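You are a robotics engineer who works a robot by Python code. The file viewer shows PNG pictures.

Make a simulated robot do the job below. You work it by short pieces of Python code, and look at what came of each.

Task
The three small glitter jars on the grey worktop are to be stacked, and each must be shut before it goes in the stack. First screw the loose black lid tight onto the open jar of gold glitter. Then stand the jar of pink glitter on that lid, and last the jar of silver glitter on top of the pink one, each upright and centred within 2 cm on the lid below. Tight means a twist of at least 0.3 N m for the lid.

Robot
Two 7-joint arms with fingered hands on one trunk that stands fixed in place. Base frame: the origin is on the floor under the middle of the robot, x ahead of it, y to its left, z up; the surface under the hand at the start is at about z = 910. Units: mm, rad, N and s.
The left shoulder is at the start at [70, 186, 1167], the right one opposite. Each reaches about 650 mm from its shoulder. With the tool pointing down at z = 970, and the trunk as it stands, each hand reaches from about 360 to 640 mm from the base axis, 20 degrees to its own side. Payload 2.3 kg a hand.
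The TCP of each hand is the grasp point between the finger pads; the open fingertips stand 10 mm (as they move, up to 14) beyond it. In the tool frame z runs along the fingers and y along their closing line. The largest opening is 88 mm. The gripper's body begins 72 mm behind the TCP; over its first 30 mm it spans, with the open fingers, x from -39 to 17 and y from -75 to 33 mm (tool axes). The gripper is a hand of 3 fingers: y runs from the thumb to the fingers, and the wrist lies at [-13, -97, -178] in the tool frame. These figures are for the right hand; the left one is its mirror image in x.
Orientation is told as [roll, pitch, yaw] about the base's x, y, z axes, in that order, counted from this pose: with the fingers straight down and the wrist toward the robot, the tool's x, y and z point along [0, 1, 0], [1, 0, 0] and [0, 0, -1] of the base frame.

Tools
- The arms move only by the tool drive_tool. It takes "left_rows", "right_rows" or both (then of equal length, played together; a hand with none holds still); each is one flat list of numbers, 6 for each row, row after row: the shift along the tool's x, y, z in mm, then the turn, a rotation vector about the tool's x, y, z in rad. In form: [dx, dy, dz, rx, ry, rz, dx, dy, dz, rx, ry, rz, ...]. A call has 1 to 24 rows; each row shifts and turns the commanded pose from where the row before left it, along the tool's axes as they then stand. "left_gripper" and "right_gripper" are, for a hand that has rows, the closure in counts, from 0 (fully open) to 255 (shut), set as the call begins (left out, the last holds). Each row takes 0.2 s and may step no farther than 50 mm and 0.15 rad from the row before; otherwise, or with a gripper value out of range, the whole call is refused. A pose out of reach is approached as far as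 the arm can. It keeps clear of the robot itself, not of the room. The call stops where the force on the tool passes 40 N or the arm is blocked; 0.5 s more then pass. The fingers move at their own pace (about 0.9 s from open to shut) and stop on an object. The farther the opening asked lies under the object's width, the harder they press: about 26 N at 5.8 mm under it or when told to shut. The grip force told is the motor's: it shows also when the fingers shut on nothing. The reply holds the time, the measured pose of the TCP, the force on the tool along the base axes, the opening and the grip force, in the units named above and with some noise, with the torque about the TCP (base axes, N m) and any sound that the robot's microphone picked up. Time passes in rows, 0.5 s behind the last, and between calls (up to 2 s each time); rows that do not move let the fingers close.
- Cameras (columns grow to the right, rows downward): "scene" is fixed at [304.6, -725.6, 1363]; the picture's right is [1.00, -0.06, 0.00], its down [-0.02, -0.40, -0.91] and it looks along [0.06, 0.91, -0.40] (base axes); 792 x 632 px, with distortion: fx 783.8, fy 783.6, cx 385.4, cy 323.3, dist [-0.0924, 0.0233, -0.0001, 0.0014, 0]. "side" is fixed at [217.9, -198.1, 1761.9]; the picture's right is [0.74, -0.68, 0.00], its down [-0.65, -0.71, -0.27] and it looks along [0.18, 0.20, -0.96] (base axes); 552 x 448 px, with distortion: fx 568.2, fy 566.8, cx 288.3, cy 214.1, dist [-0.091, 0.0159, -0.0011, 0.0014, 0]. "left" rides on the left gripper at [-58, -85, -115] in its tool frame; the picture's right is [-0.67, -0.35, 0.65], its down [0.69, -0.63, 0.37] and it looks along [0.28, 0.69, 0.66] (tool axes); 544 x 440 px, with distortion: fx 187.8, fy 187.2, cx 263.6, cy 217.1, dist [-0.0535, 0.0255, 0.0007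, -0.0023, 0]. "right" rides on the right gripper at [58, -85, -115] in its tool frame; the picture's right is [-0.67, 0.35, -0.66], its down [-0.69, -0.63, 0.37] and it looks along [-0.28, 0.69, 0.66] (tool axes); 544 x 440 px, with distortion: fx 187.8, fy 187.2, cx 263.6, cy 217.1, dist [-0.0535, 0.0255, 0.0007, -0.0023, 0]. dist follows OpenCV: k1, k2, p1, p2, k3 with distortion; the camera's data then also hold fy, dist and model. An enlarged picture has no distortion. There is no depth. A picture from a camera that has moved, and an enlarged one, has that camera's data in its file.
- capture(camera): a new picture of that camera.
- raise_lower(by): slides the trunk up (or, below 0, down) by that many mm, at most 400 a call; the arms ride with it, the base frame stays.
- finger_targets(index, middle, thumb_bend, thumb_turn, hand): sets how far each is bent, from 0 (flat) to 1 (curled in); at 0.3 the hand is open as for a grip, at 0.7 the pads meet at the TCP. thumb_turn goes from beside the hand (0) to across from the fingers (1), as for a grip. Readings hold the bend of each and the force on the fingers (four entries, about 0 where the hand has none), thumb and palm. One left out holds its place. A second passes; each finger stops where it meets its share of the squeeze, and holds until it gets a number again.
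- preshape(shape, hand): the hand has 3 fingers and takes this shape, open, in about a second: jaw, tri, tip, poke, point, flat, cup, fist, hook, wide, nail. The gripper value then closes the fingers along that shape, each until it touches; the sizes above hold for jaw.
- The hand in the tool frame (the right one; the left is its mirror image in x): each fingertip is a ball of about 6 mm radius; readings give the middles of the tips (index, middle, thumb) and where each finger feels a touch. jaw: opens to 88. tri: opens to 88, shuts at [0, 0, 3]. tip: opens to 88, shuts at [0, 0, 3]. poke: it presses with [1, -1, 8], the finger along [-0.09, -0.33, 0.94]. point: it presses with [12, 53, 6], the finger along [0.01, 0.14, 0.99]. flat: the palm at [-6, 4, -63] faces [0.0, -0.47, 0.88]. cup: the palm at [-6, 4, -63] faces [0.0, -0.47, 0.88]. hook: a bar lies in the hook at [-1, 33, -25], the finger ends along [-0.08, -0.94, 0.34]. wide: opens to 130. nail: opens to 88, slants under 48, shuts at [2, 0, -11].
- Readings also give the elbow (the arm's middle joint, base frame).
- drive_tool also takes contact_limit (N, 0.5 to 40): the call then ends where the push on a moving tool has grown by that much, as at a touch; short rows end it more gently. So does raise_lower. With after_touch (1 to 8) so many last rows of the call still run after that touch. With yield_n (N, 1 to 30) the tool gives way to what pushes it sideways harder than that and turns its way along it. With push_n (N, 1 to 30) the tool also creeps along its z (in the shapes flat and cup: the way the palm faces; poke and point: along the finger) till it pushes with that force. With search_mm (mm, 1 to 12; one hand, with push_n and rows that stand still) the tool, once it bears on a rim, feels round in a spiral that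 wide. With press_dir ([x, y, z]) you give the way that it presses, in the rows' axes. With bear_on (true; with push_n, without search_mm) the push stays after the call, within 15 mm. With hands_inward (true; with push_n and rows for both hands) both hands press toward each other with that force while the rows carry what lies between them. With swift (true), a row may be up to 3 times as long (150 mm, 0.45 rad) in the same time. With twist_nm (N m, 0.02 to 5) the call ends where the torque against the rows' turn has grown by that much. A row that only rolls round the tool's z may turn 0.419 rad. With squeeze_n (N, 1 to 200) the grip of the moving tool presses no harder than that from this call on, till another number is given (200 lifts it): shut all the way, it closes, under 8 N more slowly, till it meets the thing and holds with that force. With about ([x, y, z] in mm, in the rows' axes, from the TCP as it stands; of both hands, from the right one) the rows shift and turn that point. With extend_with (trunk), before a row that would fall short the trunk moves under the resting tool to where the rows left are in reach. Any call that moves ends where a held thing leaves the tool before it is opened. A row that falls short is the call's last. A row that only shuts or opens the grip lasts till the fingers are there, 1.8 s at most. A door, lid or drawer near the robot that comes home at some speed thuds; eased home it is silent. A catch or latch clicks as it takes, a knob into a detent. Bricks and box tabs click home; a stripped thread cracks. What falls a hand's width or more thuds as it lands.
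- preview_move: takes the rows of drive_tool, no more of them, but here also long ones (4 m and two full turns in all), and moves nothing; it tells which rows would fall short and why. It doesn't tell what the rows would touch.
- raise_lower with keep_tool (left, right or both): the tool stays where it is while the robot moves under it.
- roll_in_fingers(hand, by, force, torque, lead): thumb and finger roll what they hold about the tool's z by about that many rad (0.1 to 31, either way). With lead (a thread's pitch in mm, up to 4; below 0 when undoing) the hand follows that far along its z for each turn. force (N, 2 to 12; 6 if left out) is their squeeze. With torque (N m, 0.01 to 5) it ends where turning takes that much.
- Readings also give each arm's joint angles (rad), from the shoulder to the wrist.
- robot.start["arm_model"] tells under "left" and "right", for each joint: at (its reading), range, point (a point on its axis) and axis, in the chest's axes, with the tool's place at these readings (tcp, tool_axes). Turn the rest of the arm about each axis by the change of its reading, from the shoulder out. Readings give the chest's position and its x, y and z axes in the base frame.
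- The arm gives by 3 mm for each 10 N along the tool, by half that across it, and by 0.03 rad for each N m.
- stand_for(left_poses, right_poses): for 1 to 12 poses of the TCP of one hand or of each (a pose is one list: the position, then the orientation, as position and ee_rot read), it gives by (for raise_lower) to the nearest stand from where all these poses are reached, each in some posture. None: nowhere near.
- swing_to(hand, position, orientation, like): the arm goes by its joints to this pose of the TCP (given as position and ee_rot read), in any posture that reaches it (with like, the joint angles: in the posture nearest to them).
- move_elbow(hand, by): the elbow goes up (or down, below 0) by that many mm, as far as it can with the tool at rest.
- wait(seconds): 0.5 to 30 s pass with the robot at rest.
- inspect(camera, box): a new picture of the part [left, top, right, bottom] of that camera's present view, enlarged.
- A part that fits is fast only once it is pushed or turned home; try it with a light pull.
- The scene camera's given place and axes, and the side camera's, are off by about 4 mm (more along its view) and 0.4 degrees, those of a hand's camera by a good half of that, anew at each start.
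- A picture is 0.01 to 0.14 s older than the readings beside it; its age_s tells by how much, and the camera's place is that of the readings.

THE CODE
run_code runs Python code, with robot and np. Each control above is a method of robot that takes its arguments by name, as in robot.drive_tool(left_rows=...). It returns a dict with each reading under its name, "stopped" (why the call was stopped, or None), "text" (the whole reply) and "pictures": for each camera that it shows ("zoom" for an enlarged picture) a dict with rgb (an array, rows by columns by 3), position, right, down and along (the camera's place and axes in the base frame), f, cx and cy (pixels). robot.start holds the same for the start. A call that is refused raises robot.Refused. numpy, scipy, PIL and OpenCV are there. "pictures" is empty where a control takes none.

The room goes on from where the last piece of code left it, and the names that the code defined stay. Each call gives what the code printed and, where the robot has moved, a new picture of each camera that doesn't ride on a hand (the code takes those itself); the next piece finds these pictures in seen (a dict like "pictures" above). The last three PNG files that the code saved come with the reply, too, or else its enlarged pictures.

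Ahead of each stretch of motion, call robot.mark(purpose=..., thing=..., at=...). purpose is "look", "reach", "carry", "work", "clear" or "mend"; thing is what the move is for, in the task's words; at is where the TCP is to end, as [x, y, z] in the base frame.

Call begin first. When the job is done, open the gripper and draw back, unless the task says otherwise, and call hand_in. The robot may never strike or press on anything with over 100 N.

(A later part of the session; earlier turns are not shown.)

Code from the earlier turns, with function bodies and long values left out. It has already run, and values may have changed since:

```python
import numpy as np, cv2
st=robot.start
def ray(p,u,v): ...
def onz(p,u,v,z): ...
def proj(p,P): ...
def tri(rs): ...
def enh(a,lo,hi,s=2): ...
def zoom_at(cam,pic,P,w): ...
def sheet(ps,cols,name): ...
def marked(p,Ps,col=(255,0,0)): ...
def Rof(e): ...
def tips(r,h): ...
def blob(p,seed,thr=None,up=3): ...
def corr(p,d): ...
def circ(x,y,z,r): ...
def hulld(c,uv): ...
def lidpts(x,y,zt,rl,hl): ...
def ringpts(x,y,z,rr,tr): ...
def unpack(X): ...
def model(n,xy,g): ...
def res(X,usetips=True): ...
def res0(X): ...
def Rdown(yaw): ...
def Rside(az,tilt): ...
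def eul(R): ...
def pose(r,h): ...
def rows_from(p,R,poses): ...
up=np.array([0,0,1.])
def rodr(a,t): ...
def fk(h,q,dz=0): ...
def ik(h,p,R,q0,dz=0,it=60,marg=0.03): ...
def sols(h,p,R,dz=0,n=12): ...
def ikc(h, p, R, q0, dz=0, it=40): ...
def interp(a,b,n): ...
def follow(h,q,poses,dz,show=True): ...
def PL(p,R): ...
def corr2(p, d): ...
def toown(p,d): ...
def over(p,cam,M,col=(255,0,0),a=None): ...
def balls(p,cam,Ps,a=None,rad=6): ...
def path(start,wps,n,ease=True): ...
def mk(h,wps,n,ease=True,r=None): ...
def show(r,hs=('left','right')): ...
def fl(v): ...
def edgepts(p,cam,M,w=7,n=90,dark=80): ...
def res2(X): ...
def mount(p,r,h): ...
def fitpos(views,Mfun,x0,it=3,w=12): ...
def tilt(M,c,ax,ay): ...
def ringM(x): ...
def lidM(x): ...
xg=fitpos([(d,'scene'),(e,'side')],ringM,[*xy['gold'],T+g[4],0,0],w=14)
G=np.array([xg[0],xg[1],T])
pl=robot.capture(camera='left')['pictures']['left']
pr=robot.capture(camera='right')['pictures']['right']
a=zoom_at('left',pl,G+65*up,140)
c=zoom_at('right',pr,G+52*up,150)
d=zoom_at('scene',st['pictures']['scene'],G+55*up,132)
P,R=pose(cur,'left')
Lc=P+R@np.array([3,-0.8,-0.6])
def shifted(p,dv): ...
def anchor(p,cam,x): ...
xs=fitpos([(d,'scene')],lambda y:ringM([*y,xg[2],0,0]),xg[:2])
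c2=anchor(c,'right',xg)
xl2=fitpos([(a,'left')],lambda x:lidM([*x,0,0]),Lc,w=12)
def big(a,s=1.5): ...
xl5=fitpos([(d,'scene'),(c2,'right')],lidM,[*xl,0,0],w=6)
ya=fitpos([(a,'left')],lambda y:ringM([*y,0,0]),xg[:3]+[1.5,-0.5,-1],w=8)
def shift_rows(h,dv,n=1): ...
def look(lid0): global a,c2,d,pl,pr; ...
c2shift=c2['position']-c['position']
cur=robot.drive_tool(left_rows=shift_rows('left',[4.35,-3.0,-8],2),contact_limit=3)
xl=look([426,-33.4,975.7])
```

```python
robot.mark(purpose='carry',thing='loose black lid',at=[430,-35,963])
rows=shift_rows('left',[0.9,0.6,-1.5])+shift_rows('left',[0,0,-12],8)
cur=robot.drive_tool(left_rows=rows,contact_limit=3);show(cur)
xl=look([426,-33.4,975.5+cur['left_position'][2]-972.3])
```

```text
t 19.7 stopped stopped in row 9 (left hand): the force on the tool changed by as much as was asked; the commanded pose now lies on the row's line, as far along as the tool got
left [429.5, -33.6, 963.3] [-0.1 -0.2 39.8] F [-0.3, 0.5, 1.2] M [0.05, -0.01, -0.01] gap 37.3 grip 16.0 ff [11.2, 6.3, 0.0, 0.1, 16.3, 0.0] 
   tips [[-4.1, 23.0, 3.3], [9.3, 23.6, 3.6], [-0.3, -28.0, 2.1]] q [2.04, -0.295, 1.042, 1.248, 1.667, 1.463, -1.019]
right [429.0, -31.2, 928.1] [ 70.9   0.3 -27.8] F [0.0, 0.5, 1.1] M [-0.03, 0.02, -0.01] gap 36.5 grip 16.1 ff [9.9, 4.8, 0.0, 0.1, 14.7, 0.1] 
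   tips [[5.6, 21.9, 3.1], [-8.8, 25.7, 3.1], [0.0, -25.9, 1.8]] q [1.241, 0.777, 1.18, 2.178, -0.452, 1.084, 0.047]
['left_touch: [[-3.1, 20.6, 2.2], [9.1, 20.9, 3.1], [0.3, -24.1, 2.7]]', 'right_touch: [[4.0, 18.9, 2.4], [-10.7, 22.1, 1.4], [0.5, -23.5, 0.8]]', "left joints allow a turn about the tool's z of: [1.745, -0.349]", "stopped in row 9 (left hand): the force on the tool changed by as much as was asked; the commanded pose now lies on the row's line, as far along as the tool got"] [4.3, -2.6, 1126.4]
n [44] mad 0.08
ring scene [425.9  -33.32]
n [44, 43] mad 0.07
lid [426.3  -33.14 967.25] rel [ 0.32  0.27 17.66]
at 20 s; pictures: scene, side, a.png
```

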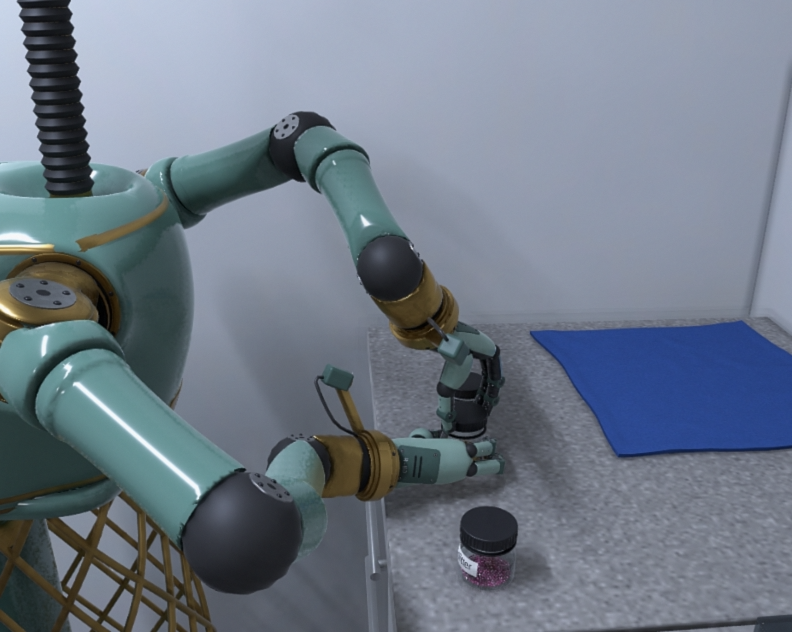

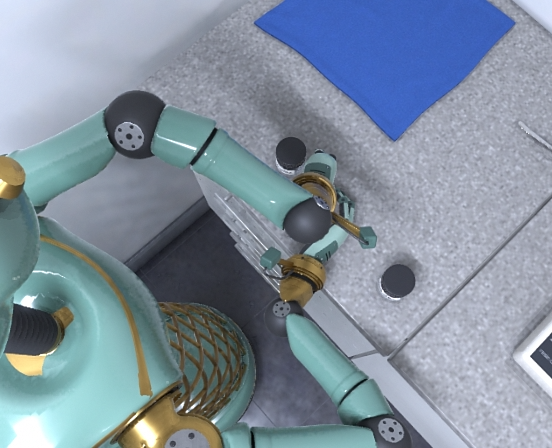

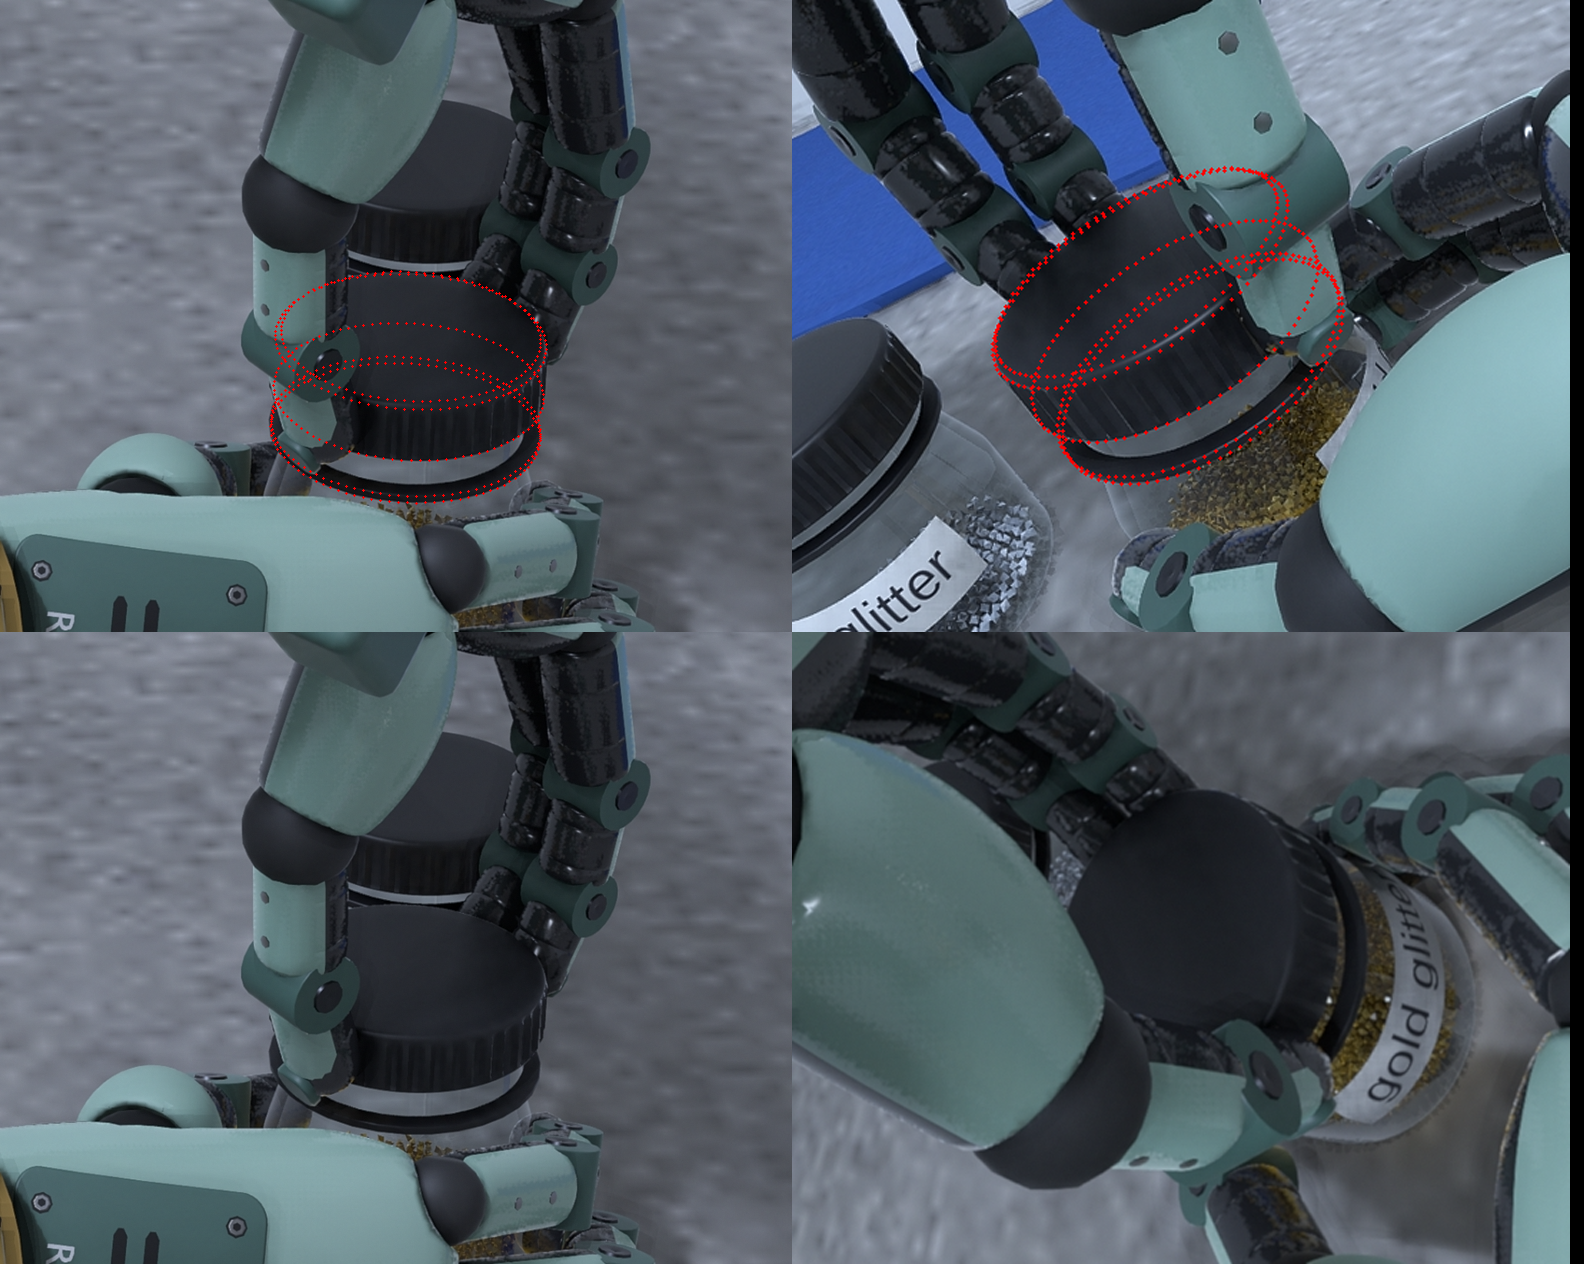

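```python
AB=[3.0,-0.8,0.0]
def turn_rows(ang,n): return [0,0,0,0,0,float(ang/n)]*n
print(robot.preview_move(left_rows=turn_rows(1.6,12))['text'])
robot.mark(purpose='work',thing='loose black lid on the gold jar',at=[424,-36,962])
cur=robot.drive_tool(left_rows=turn_rows(1.6,12),about=AB,push_n=4,twist_nm=0.35);show(cur)
xl=look([426,-33.4,966.4])
```

```text
every row is in reach
left fingertips at the last pose, as now bent (base frame): [[441.0, -55.0, 961.0], [452.0, -48.0, 961.0], [412.0, -13.0, 962.0]]
t 22.5 stopped None
left [425.3, -35.3, 962.6] [  0.3  -0.2 -51.6] F [-2.4, -0.3, 4.5] M [0.03, 0.03, 0.07] gap 36.8 grip 16.4 ff [10.1, 5.4, 0.1, 0.0, 15.8, 0.0] 
   tips [[-4.4, 23.2, 3.1], [9.3, 23.6, 3.6], [-0.4, -28.4, 2.9]] q [1.995, 0.278, 1.082, 1.674, 1.613, 0.595, -2.594]
right [429.3, -30.5, 928.1] [ 70.9   0.2 -27.9] F [0.7, 0.9, 0.8] M [0.01, 0.0, -0.05] gap 36.2 grip 16.3 ff [10.1, 5.0, 0.1, 0.1, 14.7, 0.0] 
   tips [[5.6, 21.9, 3.1], [-9.6, 25.6, 3.6], [0.7, -26.5, 2.5]] q [1.241, 0.777, 1.18, 2.175, -0.454, 1.082, 0.049]
['left_touch: [[-3.8, 19.9, 3.1], [8.0, 20.9, 2.6], [0.1, -24.7, 2.1]]', 'right_touch: [[4.1, 18.9, 3.7], [-9.8, 22.1, 2.8], [-0.4, -23.2, 0.9]]', "left joints allow a turn about the tool's z of: [0.175, -1.92]"] [3.1, -1.4, 1127.8]
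n [42] mad 0.09
ring scene [426.14 -32.48]
n [41, 34] mad 0.25
lid [425.7  -32.69 966.35] rel [-0.28  0.72 16.76]
at 23 s; pictures: scene, side, a.png
```

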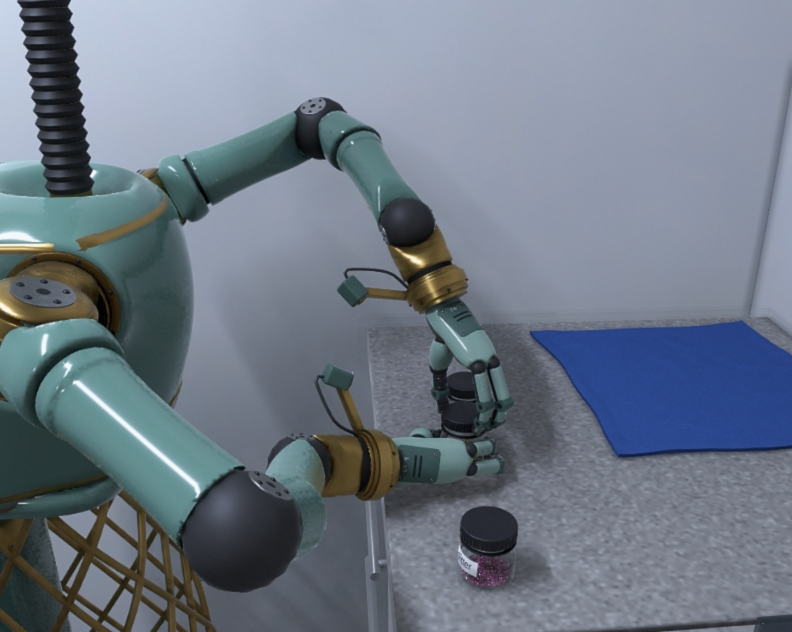

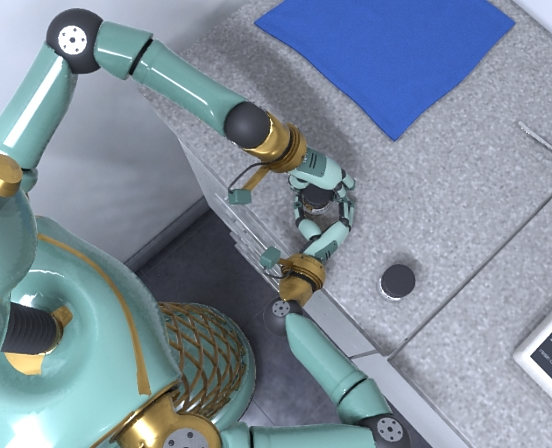

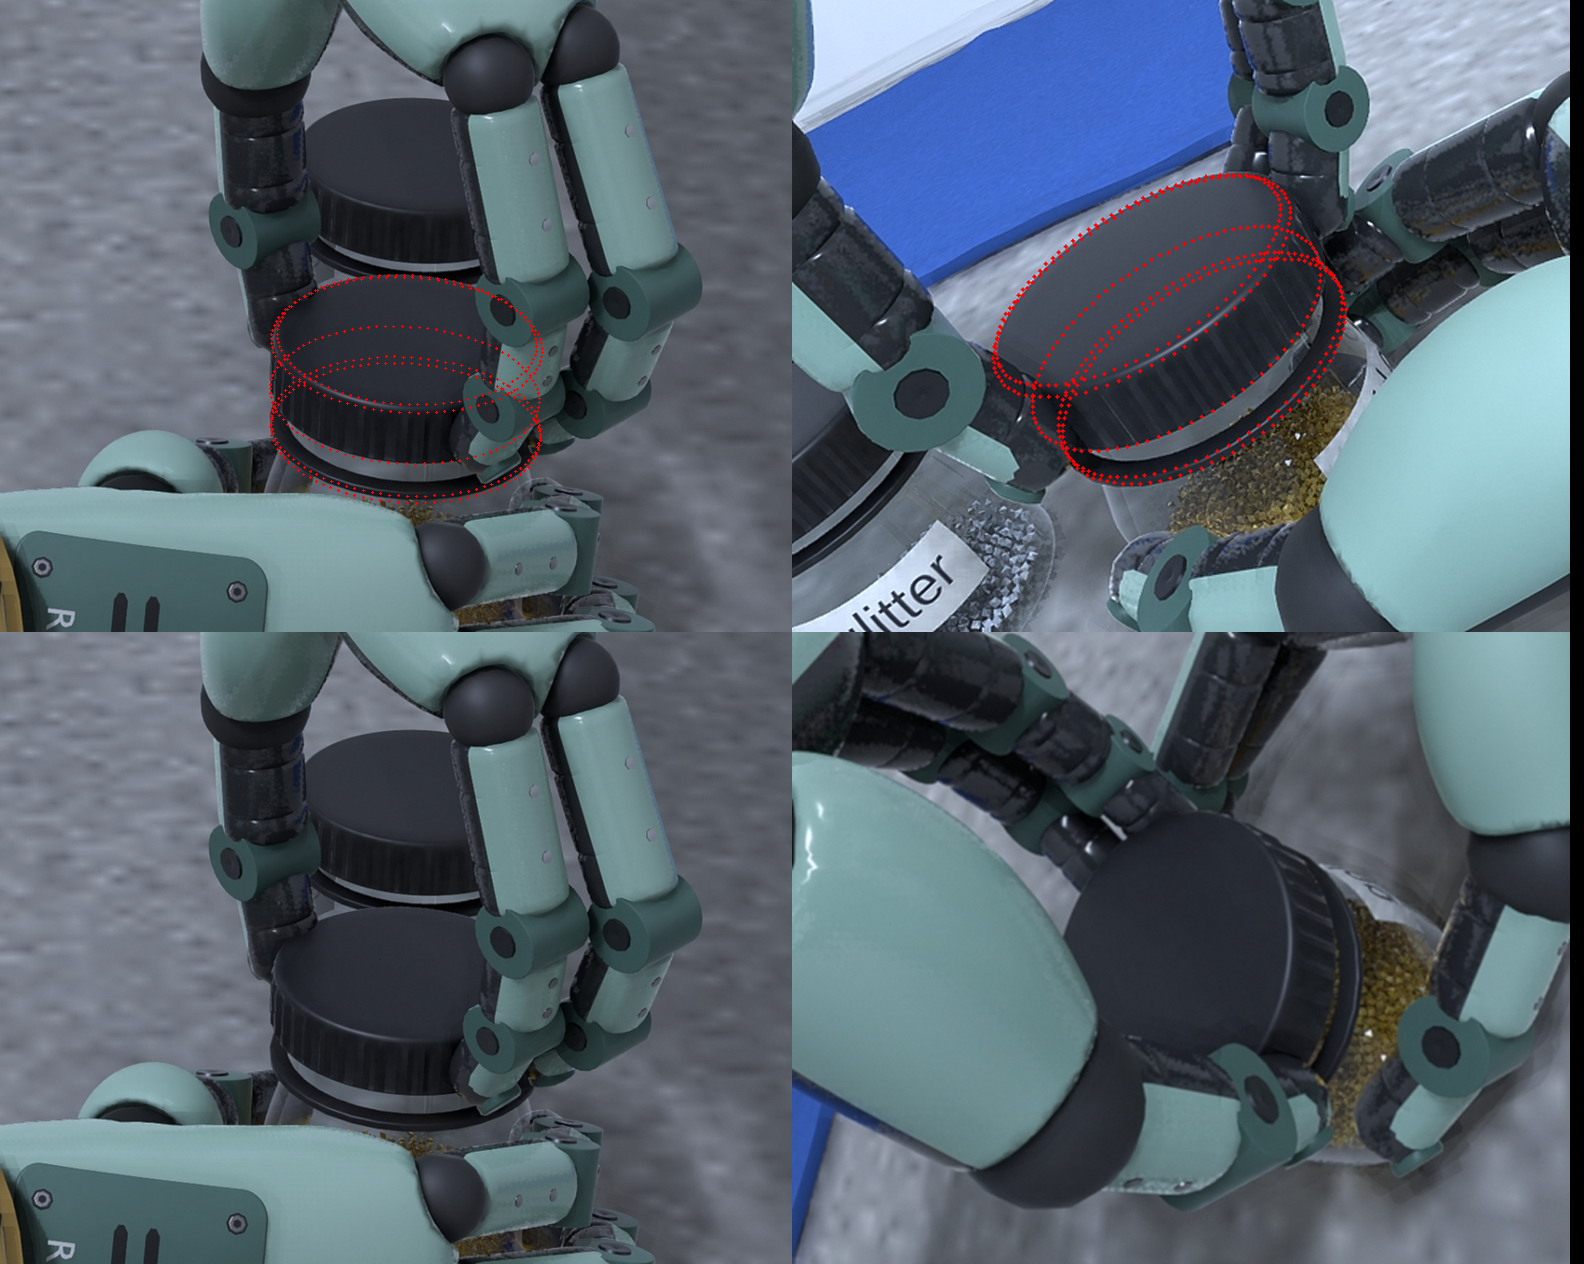

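```python
def regrip(back,lift=0.8,sq=22):
    global cur
    n=12
    rows=[0,0,-lift,0,0,0]+turn_rows(-back,n)
    cur=robot.drive_tool(left_rows=rows,about=AB,left_gripper=92);show(cur,['left'])
    if cur['stopped']: return False
    cur=robot.drive_tool(left_rows=[0]*6,right_rows=[0]*6,left_gripper=255,right_gripper=255,squeeze_n=sq);show(cur)
    return not cur['stopped']
robot.mark(purpose='work',thing='loose black lid on the gold jar',at=[424,-36,961])
if regrip(1.65):
    tp=np.array(cur['left_fingertips'])
    if 33<cur['left_finger_gap']<42:
        cur=robot.drive_tool(left_rows=turn_rows(1.68,12),about=AB,push_n=4,twist_nm=0.35);show(cur)
xl=look([426,-33.0,965.5])
```

```text
t 26.4 stopped None
left [429.1, -34.7, 962.4] [-0.1  0.1 42.9] F [-0.3, 0.7, 0.4] M [0.01, -0.04, 0.02] gap 57.6 grip 0.0 ff [0.0, 0.1, 0.1, 0.0, 0.0, 0.0] 
   tips [[-5.1, 33.9, 2.6], [8.7, 34.2, 3.5], [0.5, -34.7, 2.9]] q [2.046, -0.321, 1.025, 1.208, 1.712, 1.478, -0.998]
['right_touch: [[4.2, 19.2, 2.9], [-10.2, 22.2, 2.4], [-0.9, -22.9, 0.9]]', "left joints allow a turn about the tool's z of: [1.745, -0.175]"] [4.9, -1.3, 1126.6]
t 28.0 stopped None
left [429.6, -35.2, 962.2] [ 0.  -0.2 42.9] F [-0.4, -0.5, -0.1] M [-0.01, -0.04, 0.04] gap 35.1 grip 15.2 ff [9.3, 6.3, 0.0, 0.1, 15.6, 0.0] 
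   tips [[-5.7, 21.9, 3.0], [10.2, 23.5, 2.8], [-1.9, -27.5, 3.0]] q [2.044, -0.323, 1.023, 1.203, 1.71, 1.478, -1.004]
right [429.0, -31.0, 928.2] [ 70.9   0.2 -27.8] F [-0.4, -0.2, 1.7] M [-0.03, -0.02, -0.03] gap 34.1 grip 22.1 ff [13.1, 7.2, 0.1, 0.1, 20.7, 0.1] 
   tips [[5.6, 21.9, 3.1], [-9.6, 25.6, 3.6], [-0.3, -25.7, 2.4]] q [1.246, 0.777, 1.182, 2.185, -0.445, 1.089, 0.042]
['left_touch: [[-4.3, 18.9, 2.4], [8.8, 19.8, 2.7], [0.1, -25.6, 2.6]]', 'right_touch: [[4.0, 18.9, 2.1], [-10.3, 21.4, 2.0], [-0.3, -23.0, -0.5]]', "left joints allow a turn about the tool's z of: [1.745, -0.175]", "right joints allow a turn about the tool's z of: [0.524, -3.84]"] [4.8, -1.6, 1126.6]
t 30.9 stopped None
left [423.2, -36.6, 960.2] [  0.2  -0.4 -53.6] F [-1.9, -3.0, 3.2] M [-0.02, 0.01, 0.04] gap 34.0 grip 22.3 ff [14.8, 9.6, 0.0, 0.1, 21.7, 0.0] 
   tips [[-4.0, 21.4, 3.3], [8.4, 23.6, 2.5], [0.1, -28.7, 2.1]] q [1.99, 0.283, 1.084, 1.663, 1.66, 0.585, -2.669]
right [429.7, -31.1, 929.6] [ 70.9   0.2 -27.9] F [2.3, 3.2, 2.4] M [0.0, 0.02, -0.05] gap 34.1 grip 22.3 ff [13.5, 6.5, 0.0, 0.0, 20.9, 0.0] 
   tips [[4.7, 20.6, 2.7], [-9.6, 25.6, 3.6], [0.6, -26.0, 2.1]] q [1.246, 0.777, 1.183, 2.18, -0.445, 1.084, 0.045]
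['left_touch: [[-3.8, 19.1, 2.9], [8.5, 19.6, 3.0], [1.5, -25.9, 2.3]]', 'right_touch: [[3.7, 18.3, 1.9], [-10.0, 21.3, 2.3], [-0.5, -23.0, 0.5]]', "left joints allow a turn about the tool's z of: [0.0, -1.92]"] [4.2, -0.6, 1126.6]
n [35] mad 0.11
ring scene [426.12 -31.15]
n [36, 52] mad 0.35
lid [425.45 -32.57 965.72] rel [-0.53  0.83 16.13]
at 31 s; pictures: scene, side, a.png
```

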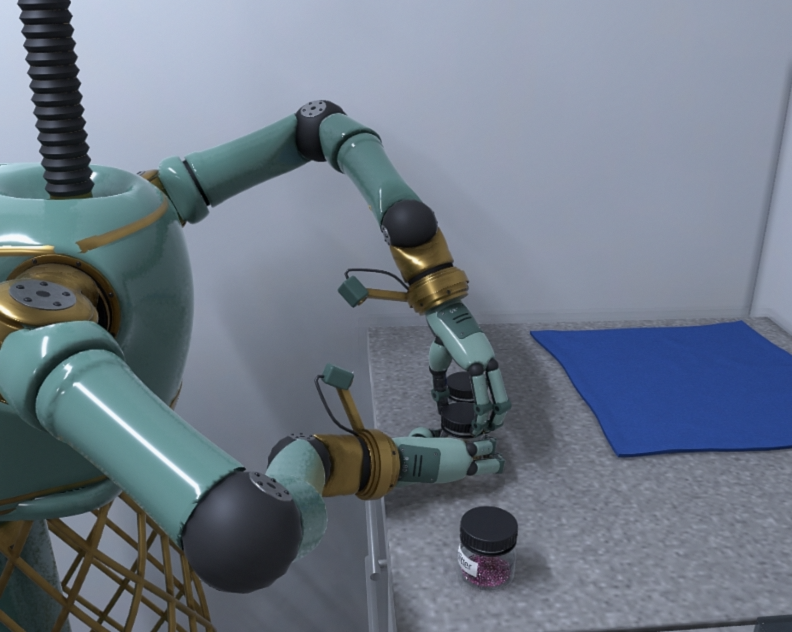

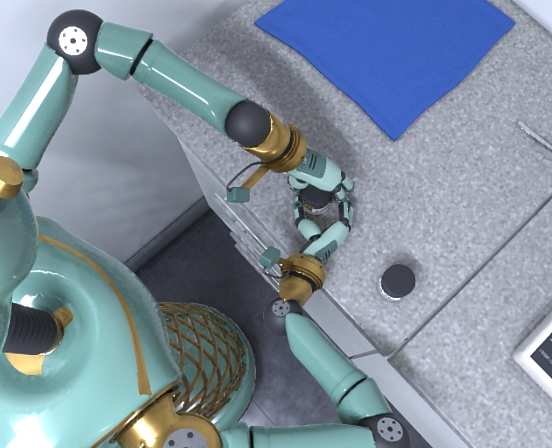

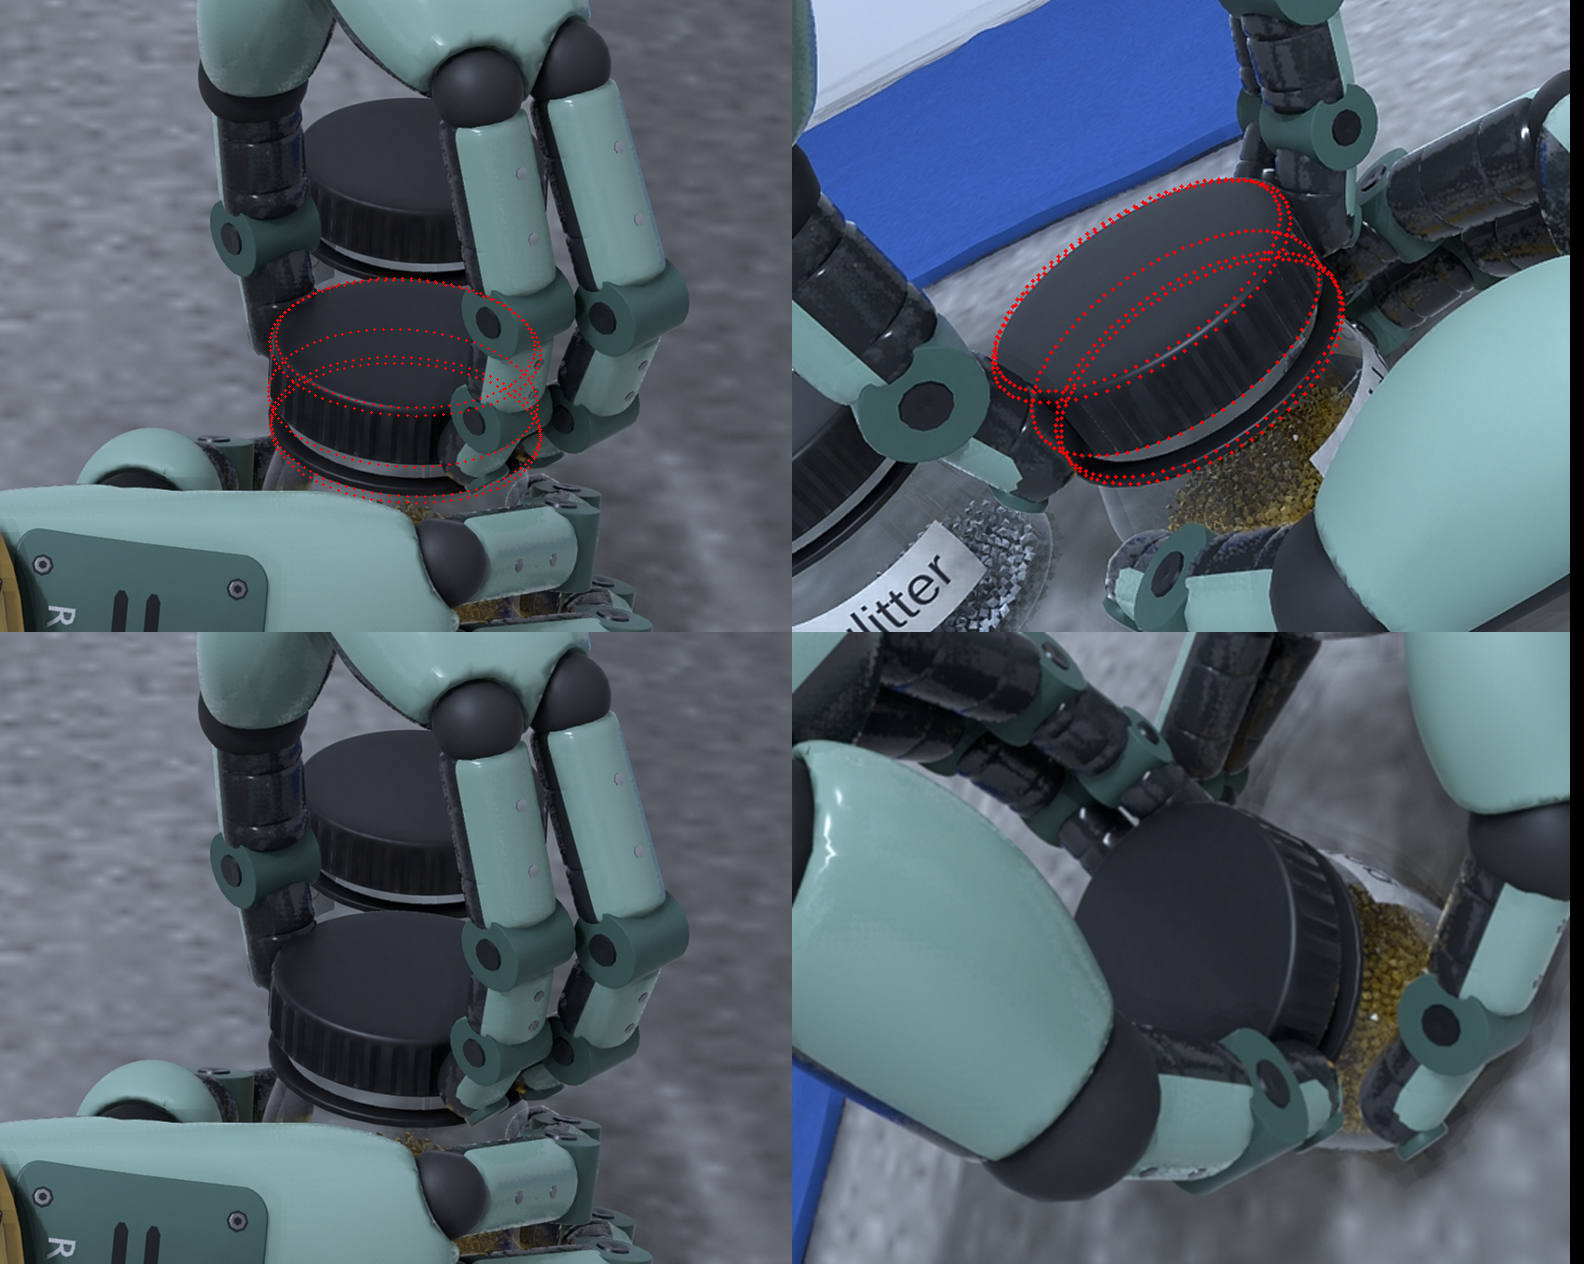

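```python
robot.mark(purpose='work',thing='loose black lid on the gold jar',at=[424,-36,960])
if regrip(1.68,lift=2.2):
    if 32<cur['left_finger_gap']<42:
        cur=robot.drive_tool(left_rows=turn_rows(1.66,15),about=AB,push_n=3,twist_nm=0.35);show(cur)
xl=look([425.6,-32.6,965.0])
```

```text
t 34.0 stopped None
left [430.0, -36.2, 961.0] [ 0.2  0.  42.9] F [0.1, 0.6, -0.1] M [0.01, 0.0, 0.01] gap 57.3 grip 0.0 ff [0.0, 0.1, 0.1, 0.0, 0.0, 0.1] 
   tips [[-4.8, 33.8, 3.7], [9.9, 34.3, 4.4], [-0.1, -35.8, 3.3]] q [2.023, -0.319, 1.037, 1.199, 1.689, 1.492, -0.998]
['right_touch: [[4.8, 19.4, 2.0], [-10.3, 21.2, 2.0], [0.3, -23.1, 1.0]]', "left joints allow a turn about the tool's z of: [1.745, -0.175]"] [4.9, -3.2, 1126.7]
t 35.3 stopped None
left [429.3, -35.3, 961.1] [ 0.  -0.2 42.6] F [1.8, 0.5, 0.4] M [0.01, -0.01, 0.02] gap 39.5 grip 21.7 ff [5.3, 3.0, 0.1, 0.1, 7.0, 0.0] 
   tips [[-5.7, 23.0, 2.3], [9.5, 22.8, 2.8], [0.6, -30.0, 3.1]] q [2.025, -0.319, 1.035, 1.204, 1.689, 1.489, -0.998]
right [427.8, -31.5, 931.0] [ 70.9   0.3 -27.8] F [-0.3, -0.8, 3.0] M [0.02, -0.05, 0.03] gap 34.2 grip 22.5 ff [12.9, 7.3, 0.0, 0.1, 20.9, 0.0] 
   tips [[4.7, 20.6, 2.7], [-9.6, 25.6, 3.6], [0.2, -25.4, 2.5]] q [1.241, 0.778, 1.18, 2.182, -0.452, 1.086, 0.045]
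['left_touch: [[-3.9, 19.6, 2.7], [7.9, 19.8, 3.3], [0.6, -25.9, 1.8]]', 'right_touch: [[4.0, 18.8, 1.0], [-8.7, 20.6, 1.5], [-1.1, -23.4, 0.9]]', "left joints allow a turn about the tool's z of: [1.745, -0.175]", "right joints allow a turn about the tool's z of: [0.524, -3.84]"] [4.9, -2.9, 1126.7]
t 39.4 stopped stopped in row 15 (left hand): the torque grew by the amount asked; the commanded pose is now the measured one
left [425.6, -36.0, 960.0] [  0.1  -0.2 -46.6] F [-1.4, -2.6, 1.6] M [0.01, 0.01, 0.38] gap 34.3 grip 22.1 ff [10.9, 9.2, 0.1, 0.0, 20.7, 0.0] 
   tips [[-5.1, 21.5, 3.1], [8.9, 21.7, 3.5], [-2.8, -28.7, 2.9]] q [2.032, 0.246, 1.04, 1.702, 1.529, 0.59, -2.396]
right [429.2, -29.4, 930.4] [ 70.8   0.1 -29. ] F [0.2, 2.5, -0.1] M [-0.06, -0.01, -0.36] gap 33.7 grip 22.0 ff [12.2, 5.8, 0.0, 0.0, 22.6, 0.0] 
   tips [[3.2, 21.3, 3.6], [-10.1, 22.9, 2.0], [0.1, -25.7, 2.6]] q [1.234, 0.764, 1.183, 2.183, -0.447, 1.122, 0.042]
['left_touch: [[-3.6, 19.1, 3.3], [9.4, 19.0, 3.4], [-2.2, -25.3, 2.9]]', 'right_touch: [[3.0, 18.8, 2.0], [-9.2, 20.9, 1.5], [0.6, -24.4, -1.9]]', "left joints allow a turn about the tool's z of: [0.0, -1.571]", 'stopped in row 15 (left hand): the torque grew by the amount asked; the commanded pose is now the measured one'] [5.9, -0.9, 1126.6]
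n [25] mad 0.11
ring scene [424.03 -32.91]
n [42, 42] mad 0.21
lid [424.03 -30.47 962.88] rel [-1.95  2.93 13.3 ]
at 39 s; pictures: scene, side, a.png
```

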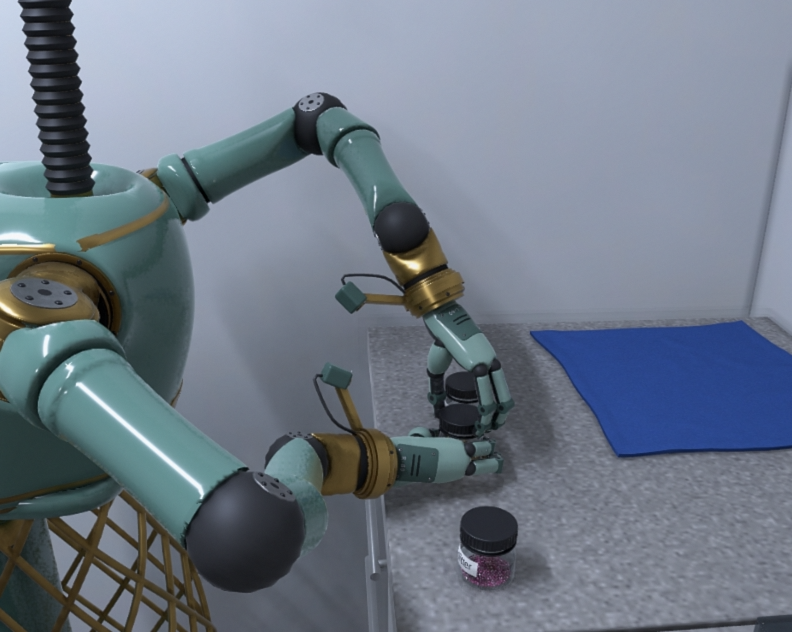

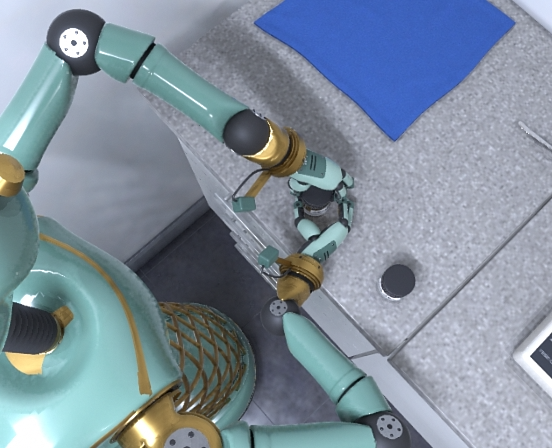

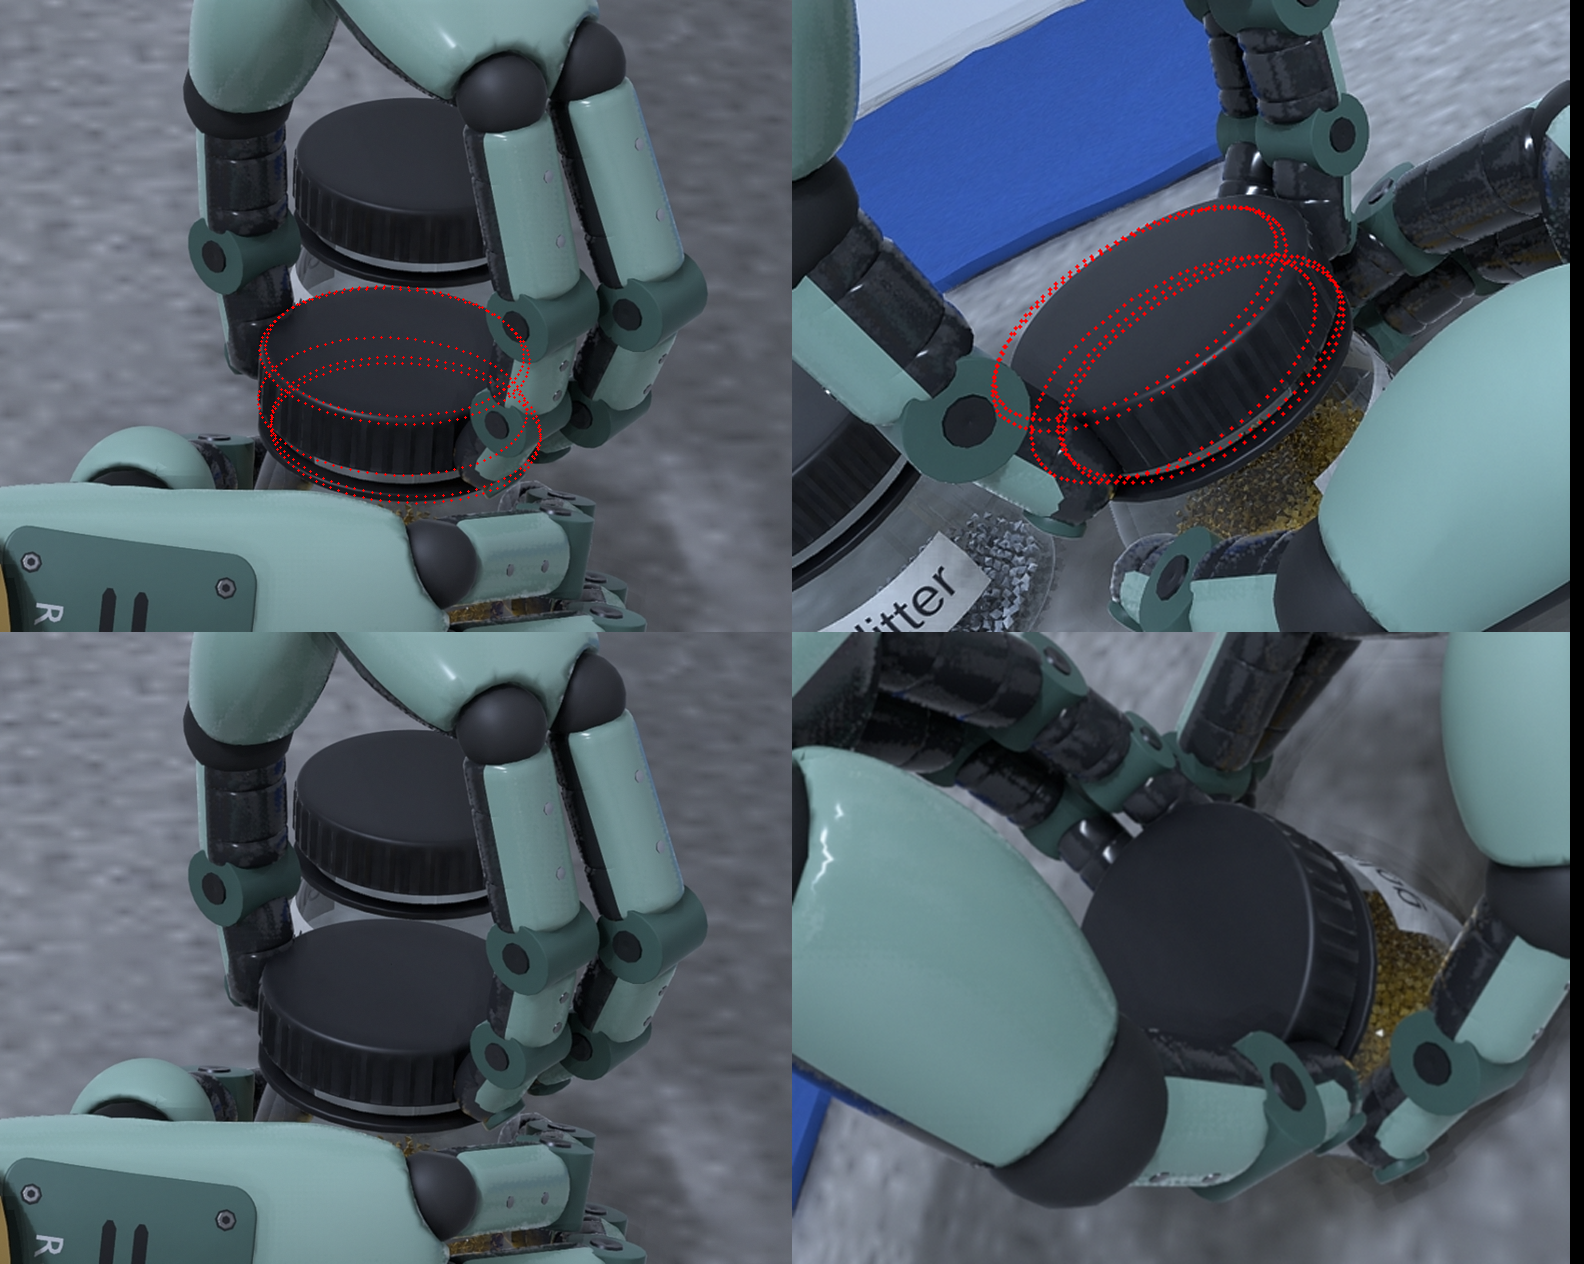

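```python
pv=robot.preview_move(left_rows=turn_rows(0.12,4));print(pv['text'])
if 'short' not in pv['text']:
    robot.mark(purpose='work',thing='loose black lid on the gold jar',at=[425,-36,960])
    cur=robot.drive_tool(left_rows=turn_rows(0.12,4)+[0]*18,about=[2.0,-2.0,0],twist_nm=0.14);show(cur)
    d=zoom_at('scene',st['pictures']['scene'],G+48*up,132);c=zoom_at('right',robot.capture(camera='right')['pictures']['right'],G+46*up,150)
    sheet([d['rgb'],big(c['rgb'],1.43)],2,'a.png')
```

```text
every row is in reach
left fingertips at the last pose, as now bent (base frame): [[434.0, -57.0, 956.0], [445.0, -49.0, 956.0], [406.0, -16.0, 956.0]]
t 41.6 stopped None
left [425.4, -35.5, 960.4] [  0.   -0.4 -52.8] F [-0.4, -2.9, 1.1] M [-0.03, -0.01, 0.51] gap 34.5 grip 22.0 ff [10.8, 10.0, 0.1, 0.1, 21.3, 0.0] 
   tips [[-6.1, 21.5, 3.0], [8.4, 22.8, 3.3], [0.0, -28.1, 1.9]] q [1.988, 0.281, 1.08, 1.669, 1.635, 0.583, -2.635]
right [427.8, -30.6, 929.7] [ 70.8   0.1 -29.2] F [1.1, 2.6, 1.8] M [-0.08, -0.03, -0.5] gap 32.3 grip 21.8 ff [12.2, 5.7, 0.0, 0.0, 23.1, 0.1] 
   tips [[4.9, 21.3, 3.0], [-8.6, 23.9, 3.2], [2.2, -25.8, 1.9]] q [1.232, 0.761, 1.185, 2.183, -0.443, 1.129, 0.04]
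['left_touch: [[-5.0, 19.1, 3.5], [9.6, 19.5, 2.2], [0.0, -24.1, 1.9]]', 'right_touch: [[4.5, 18.3, 3.6], [-8.9, 19.5, 1.7], [0.9, -23.5, -2.9]]', "left joints allow a turn about the tool's z of: [0.0, -1.92]"] [6.2, -0.6, 1126.6]
at 42 s; pictures: scene, side, a.png
```

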